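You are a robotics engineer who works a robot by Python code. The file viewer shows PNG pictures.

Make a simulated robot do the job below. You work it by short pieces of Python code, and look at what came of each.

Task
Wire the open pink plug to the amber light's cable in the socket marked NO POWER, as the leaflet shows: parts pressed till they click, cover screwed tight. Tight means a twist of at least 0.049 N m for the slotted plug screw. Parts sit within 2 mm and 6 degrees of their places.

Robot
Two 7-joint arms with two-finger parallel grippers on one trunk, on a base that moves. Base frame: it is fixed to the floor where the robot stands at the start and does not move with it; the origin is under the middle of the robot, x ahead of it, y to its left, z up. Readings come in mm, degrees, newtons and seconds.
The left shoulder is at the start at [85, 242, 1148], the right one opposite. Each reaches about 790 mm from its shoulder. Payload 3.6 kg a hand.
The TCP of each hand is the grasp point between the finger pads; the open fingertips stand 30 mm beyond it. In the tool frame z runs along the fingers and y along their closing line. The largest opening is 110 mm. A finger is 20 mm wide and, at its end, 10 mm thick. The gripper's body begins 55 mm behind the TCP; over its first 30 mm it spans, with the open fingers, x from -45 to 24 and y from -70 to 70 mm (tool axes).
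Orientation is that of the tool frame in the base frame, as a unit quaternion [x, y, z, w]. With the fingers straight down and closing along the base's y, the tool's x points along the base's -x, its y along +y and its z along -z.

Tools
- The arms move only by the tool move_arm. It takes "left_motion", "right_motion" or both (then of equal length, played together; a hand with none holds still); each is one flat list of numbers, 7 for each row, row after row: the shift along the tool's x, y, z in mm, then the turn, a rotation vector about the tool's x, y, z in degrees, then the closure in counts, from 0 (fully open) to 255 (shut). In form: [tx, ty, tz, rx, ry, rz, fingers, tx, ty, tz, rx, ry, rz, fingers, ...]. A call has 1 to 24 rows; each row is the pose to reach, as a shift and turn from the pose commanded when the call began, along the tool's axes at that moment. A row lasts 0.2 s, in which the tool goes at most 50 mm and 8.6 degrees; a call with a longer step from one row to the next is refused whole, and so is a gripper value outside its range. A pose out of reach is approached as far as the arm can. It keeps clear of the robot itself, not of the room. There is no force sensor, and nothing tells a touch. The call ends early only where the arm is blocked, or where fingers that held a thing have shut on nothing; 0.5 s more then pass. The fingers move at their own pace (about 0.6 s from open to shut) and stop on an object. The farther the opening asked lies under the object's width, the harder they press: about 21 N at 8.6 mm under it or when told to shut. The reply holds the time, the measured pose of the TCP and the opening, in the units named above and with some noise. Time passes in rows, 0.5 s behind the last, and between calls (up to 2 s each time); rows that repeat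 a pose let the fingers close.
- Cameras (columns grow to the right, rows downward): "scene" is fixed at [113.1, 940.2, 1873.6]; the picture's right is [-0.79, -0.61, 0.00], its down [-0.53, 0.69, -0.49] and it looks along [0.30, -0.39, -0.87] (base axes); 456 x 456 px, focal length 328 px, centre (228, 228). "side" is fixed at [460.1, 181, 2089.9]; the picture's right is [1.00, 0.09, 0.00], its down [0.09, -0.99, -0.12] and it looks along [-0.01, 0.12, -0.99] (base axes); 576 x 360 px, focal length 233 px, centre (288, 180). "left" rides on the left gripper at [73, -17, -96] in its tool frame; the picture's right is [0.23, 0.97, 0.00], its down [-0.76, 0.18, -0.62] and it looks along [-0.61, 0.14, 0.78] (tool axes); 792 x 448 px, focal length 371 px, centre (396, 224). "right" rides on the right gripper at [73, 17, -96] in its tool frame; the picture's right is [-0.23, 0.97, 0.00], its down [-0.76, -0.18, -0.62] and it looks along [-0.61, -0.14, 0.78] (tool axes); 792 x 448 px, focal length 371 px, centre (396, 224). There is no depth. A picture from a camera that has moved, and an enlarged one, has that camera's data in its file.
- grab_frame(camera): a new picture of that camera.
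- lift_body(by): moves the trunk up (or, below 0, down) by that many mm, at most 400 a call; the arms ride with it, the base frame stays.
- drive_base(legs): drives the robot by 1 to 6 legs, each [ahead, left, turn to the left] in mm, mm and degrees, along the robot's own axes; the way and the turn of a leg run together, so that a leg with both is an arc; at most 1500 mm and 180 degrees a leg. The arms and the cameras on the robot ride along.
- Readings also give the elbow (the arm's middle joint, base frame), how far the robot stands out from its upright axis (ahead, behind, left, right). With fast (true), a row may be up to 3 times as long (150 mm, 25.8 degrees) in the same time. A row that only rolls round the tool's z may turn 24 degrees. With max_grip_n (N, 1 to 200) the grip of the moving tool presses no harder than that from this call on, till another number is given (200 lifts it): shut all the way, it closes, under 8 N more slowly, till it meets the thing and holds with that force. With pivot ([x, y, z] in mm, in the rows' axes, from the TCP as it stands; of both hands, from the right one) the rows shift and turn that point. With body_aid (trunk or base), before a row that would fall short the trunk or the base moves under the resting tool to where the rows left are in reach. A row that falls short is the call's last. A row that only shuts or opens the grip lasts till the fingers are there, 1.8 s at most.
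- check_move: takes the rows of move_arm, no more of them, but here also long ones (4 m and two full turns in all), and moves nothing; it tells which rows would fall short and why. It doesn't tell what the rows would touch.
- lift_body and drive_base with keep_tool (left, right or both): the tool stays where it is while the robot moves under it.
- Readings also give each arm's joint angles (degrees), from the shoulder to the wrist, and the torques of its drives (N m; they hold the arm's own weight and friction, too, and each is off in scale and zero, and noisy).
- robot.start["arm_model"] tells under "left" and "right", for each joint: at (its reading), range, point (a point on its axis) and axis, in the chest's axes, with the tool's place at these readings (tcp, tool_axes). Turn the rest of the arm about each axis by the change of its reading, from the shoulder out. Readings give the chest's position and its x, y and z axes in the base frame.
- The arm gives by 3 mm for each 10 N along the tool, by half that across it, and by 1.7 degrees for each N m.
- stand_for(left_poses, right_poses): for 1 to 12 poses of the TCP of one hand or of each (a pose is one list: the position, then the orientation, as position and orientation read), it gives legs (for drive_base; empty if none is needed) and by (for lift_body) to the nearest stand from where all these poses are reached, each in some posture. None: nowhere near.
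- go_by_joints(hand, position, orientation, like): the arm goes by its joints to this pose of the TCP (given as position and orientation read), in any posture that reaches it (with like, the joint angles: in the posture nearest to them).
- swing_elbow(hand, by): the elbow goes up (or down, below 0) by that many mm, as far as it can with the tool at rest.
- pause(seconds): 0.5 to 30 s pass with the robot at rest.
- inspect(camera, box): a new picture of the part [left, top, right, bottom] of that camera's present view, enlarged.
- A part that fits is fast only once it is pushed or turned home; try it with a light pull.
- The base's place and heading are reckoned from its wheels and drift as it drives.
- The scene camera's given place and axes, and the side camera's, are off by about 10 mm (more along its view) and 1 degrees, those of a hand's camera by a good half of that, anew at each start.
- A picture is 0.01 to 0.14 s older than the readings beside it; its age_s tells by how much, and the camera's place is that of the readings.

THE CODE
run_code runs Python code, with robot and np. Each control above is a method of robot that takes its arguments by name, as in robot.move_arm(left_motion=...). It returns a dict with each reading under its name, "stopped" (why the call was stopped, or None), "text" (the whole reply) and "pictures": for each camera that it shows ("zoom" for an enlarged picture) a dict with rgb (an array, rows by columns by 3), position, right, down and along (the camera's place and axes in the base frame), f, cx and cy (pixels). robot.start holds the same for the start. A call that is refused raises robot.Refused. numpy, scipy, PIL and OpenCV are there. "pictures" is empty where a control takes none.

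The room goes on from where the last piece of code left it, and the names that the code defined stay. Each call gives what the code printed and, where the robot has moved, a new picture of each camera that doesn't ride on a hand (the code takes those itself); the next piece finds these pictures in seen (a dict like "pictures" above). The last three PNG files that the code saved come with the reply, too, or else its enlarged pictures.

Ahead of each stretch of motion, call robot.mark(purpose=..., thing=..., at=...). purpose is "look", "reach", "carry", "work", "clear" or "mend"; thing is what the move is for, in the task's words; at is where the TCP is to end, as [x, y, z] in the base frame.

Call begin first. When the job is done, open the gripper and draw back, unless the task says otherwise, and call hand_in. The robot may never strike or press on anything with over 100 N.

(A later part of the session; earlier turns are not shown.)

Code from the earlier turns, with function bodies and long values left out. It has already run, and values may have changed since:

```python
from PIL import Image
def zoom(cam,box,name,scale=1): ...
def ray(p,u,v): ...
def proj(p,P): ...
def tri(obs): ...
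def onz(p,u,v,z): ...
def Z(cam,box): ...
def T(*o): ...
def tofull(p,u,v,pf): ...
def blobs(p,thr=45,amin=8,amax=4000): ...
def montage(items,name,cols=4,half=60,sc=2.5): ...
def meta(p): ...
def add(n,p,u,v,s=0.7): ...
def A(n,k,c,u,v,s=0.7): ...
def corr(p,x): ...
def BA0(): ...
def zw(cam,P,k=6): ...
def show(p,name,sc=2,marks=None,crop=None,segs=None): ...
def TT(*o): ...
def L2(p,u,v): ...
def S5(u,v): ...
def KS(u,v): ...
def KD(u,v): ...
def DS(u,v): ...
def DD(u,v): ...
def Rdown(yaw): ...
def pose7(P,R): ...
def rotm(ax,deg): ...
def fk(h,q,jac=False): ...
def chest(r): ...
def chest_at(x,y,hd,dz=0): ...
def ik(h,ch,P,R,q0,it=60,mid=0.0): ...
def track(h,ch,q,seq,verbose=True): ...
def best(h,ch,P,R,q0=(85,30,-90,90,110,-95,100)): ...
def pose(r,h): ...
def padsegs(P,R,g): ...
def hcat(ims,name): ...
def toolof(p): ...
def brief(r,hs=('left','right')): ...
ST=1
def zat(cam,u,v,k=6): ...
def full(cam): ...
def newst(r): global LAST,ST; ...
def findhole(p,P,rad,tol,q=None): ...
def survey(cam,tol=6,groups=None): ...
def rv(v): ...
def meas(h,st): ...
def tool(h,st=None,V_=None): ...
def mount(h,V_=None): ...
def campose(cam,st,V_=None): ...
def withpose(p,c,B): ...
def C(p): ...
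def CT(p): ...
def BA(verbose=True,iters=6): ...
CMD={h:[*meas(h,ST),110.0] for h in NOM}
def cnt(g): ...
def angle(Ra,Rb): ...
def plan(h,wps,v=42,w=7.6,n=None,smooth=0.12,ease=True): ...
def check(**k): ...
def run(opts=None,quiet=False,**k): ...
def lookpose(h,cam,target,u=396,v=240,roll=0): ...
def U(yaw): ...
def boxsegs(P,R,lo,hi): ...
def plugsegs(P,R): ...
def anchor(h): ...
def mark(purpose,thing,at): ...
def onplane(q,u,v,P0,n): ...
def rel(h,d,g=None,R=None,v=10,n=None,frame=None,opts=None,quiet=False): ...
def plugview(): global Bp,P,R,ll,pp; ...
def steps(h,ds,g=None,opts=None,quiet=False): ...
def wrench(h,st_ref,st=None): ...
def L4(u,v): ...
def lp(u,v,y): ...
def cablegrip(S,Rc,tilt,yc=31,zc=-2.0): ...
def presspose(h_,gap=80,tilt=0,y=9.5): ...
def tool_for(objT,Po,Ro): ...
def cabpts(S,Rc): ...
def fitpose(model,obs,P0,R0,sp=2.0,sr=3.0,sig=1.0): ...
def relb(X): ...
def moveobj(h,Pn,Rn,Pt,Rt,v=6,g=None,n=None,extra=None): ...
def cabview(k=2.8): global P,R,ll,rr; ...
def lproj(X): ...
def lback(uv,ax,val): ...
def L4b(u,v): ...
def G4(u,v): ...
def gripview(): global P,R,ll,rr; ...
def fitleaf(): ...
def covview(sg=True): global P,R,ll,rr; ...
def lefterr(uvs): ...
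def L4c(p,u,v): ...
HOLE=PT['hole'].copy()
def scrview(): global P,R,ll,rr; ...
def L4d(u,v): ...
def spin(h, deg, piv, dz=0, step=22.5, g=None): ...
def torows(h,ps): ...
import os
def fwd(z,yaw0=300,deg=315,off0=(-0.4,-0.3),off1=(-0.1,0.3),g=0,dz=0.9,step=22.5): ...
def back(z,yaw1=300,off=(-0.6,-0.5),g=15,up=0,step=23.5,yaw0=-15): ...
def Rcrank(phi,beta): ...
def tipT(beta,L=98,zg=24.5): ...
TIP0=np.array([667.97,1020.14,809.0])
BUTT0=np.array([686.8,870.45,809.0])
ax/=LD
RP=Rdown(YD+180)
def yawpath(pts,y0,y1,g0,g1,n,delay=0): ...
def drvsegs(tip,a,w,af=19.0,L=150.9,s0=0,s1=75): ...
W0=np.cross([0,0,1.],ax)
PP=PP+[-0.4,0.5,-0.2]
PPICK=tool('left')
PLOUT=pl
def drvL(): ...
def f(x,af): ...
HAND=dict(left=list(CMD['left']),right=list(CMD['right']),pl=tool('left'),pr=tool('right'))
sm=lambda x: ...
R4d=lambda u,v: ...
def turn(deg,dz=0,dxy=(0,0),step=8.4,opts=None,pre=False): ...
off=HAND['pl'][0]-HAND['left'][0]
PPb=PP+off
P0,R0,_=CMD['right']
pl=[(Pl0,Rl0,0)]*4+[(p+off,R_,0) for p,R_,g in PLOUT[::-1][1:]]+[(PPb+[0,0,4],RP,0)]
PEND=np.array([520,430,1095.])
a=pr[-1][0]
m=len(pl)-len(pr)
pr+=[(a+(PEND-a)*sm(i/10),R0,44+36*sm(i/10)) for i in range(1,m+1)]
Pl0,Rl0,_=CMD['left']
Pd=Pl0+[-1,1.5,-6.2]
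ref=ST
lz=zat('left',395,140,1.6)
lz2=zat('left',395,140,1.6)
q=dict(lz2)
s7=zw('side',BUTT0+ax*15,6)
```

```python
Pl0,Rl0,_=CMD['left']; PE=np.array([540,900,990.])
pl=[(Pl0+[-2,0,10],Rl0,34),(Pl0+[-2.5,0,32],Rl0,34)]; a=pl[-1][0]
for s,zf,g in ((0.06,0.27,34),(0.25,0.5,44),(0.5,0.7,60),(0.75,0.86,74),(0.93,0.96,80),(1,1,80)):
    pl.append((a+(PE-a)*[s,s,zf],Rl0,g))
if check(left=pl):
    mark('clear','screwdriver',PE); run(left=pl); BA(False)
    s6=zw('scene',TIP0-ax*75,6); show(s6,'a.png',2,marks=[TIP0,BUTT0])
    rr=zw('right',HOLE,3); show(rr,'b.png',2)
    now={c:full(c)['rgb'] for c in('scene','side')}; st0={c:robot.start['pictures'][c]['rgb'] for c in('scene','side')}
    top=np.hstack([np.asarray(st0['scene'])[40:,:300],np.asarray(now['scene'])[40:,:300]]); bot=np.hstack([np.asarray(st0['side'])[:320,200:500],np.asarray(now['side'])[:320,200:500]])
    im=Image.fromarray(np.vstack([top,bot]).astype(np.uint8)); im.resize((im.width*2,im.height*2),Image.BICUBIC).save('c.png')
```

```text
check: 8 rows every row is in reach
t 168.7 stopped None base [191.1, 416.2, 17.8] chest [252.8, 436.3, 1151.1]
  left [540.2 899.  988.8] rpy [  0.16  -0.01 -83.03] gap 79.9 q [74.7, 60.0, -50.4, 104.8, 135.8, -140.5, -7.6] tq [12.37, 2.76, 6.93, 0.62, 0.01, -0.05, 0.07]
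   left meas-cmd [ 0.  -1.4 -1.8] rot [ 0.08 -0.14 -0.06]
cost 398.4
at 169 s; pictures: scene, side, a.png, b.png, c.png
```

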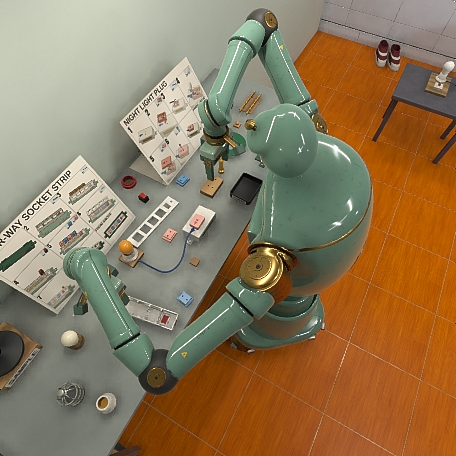

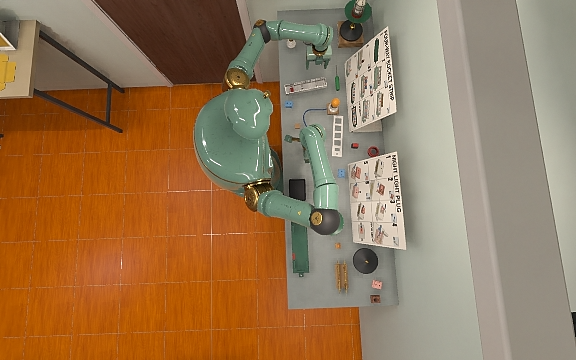

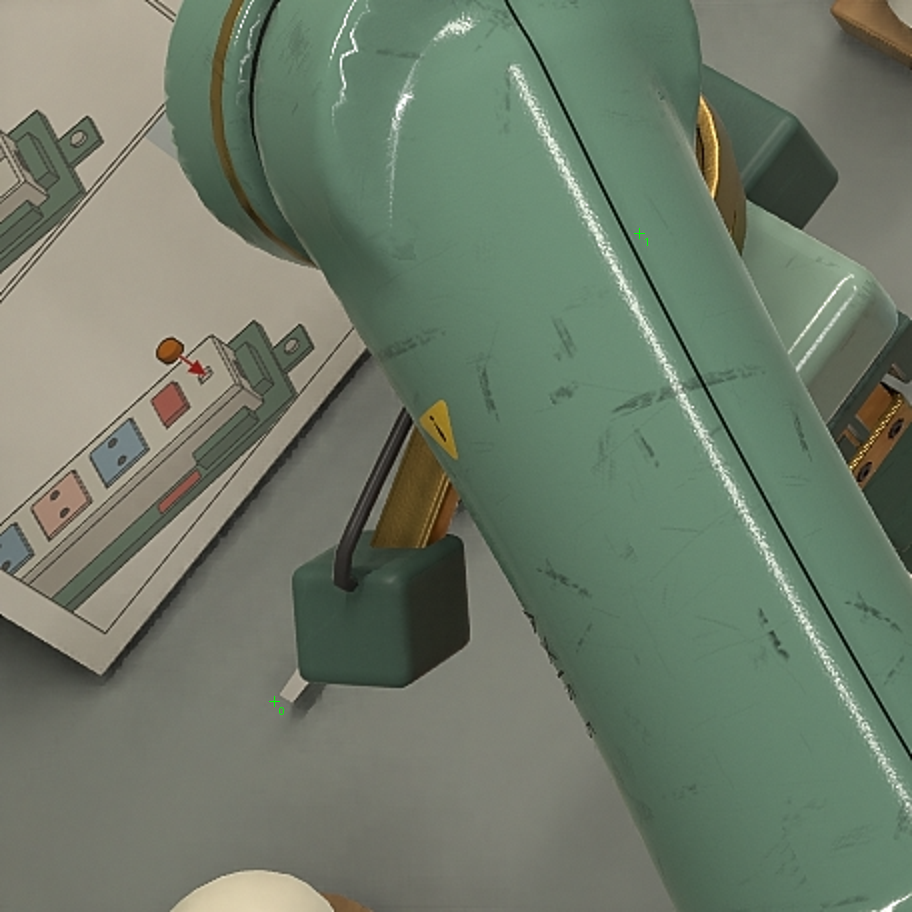

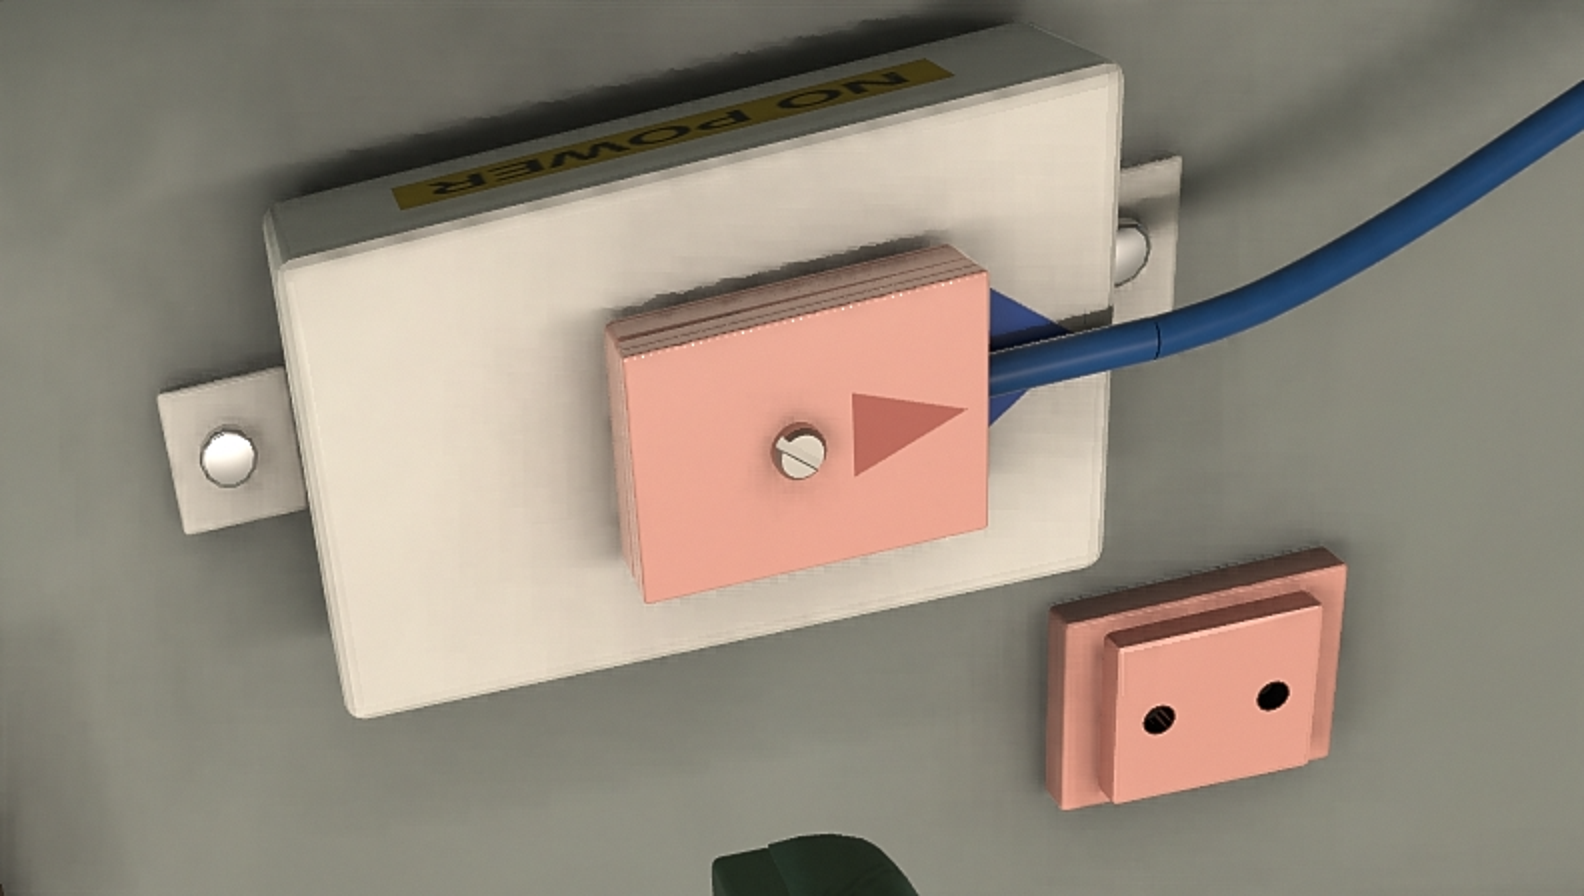

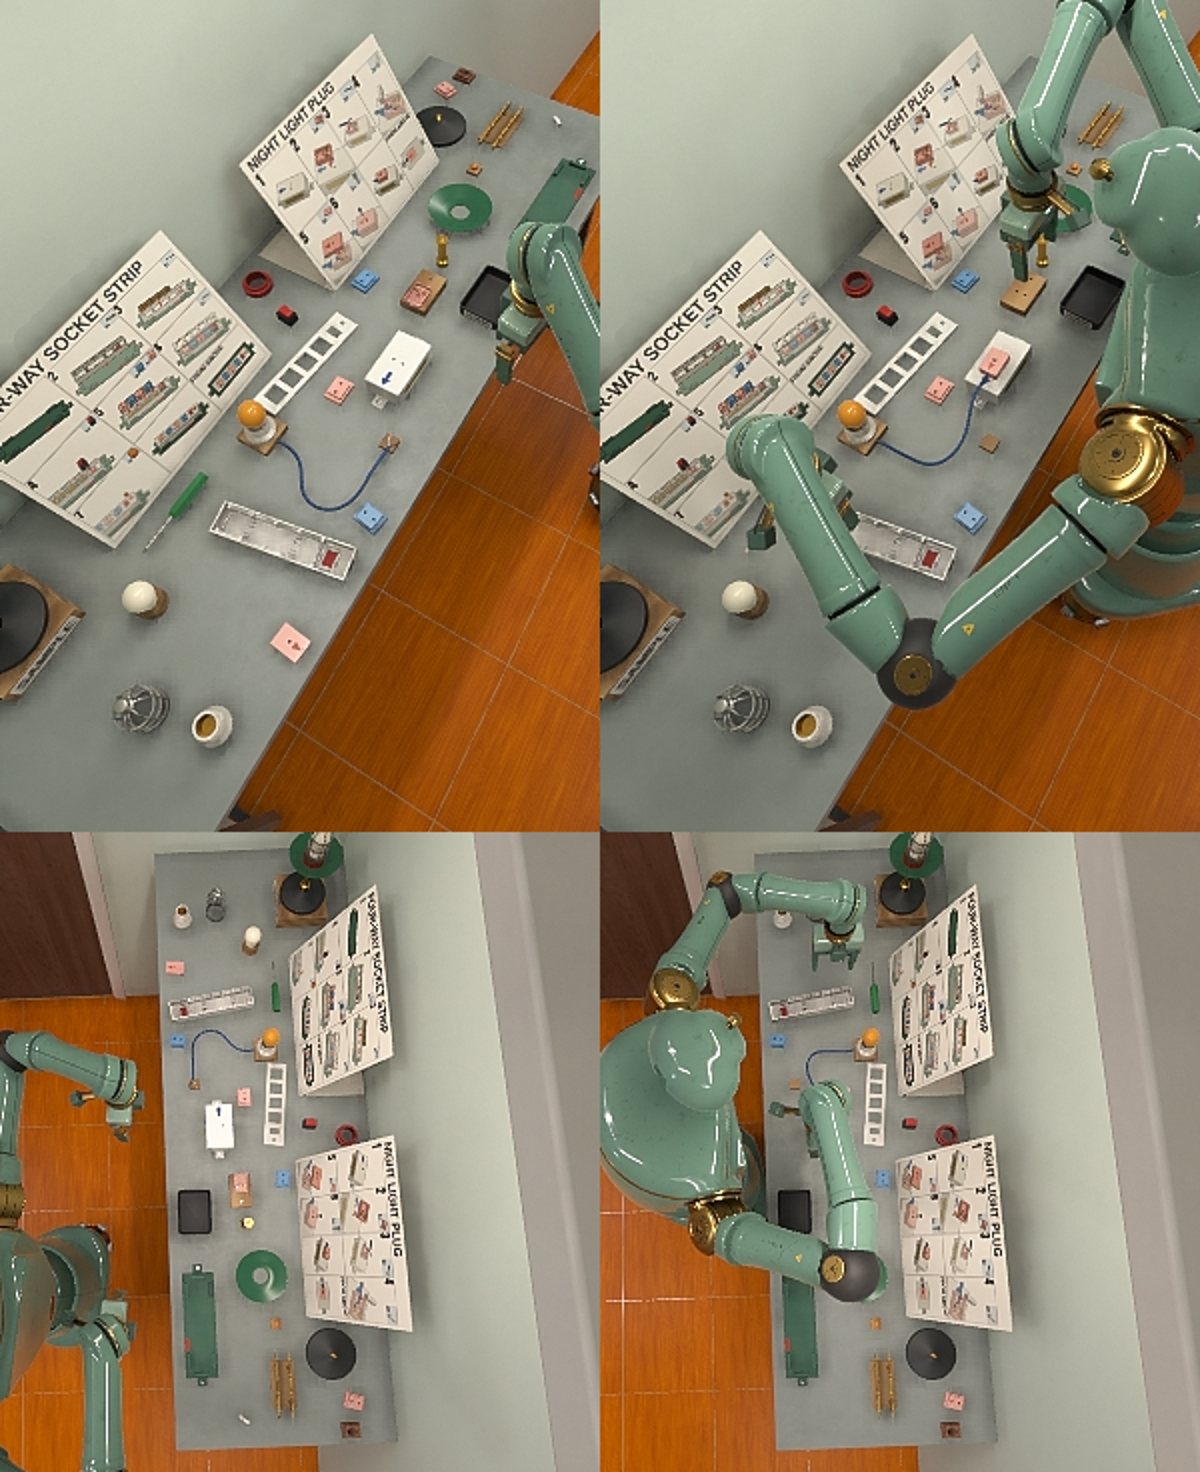

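```python
s7=zw('side',TIP0-ax*75,6); show(s7,'a.png',4,crop=(188,60,388,300),segs=drvsegs(TIP0,ax,W0)); os.remove('b.png'); os.remove('c.png')
```

```text
at 169 s; pictures: a.png
```

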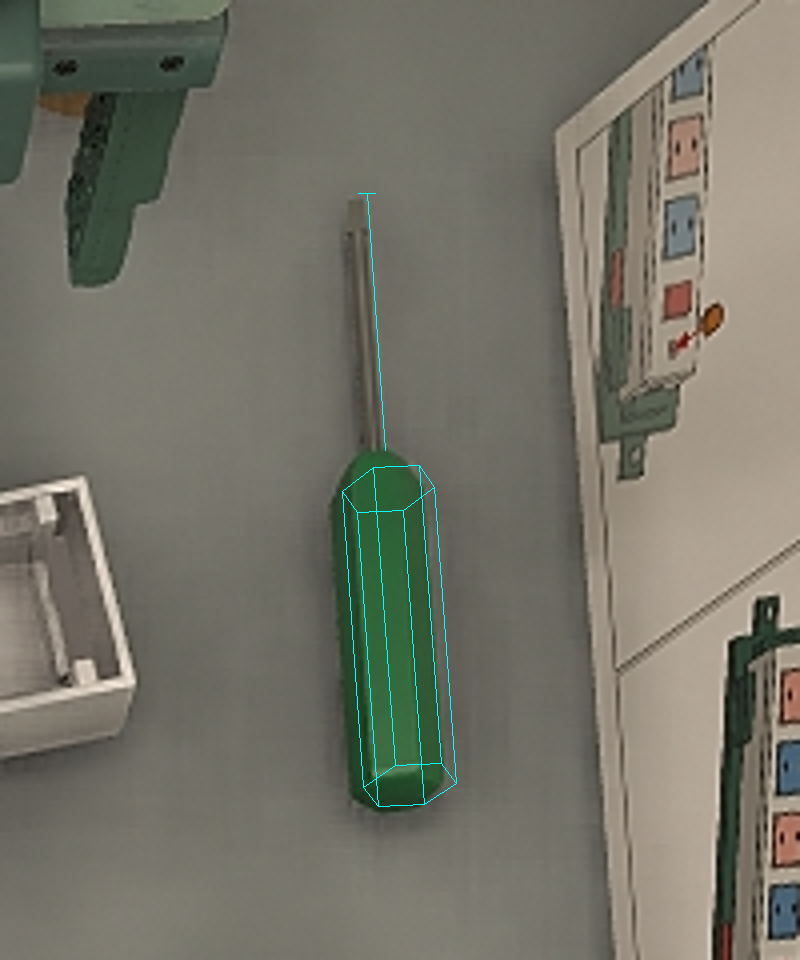

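Request:
hand_in()

```text
Handed in.
```

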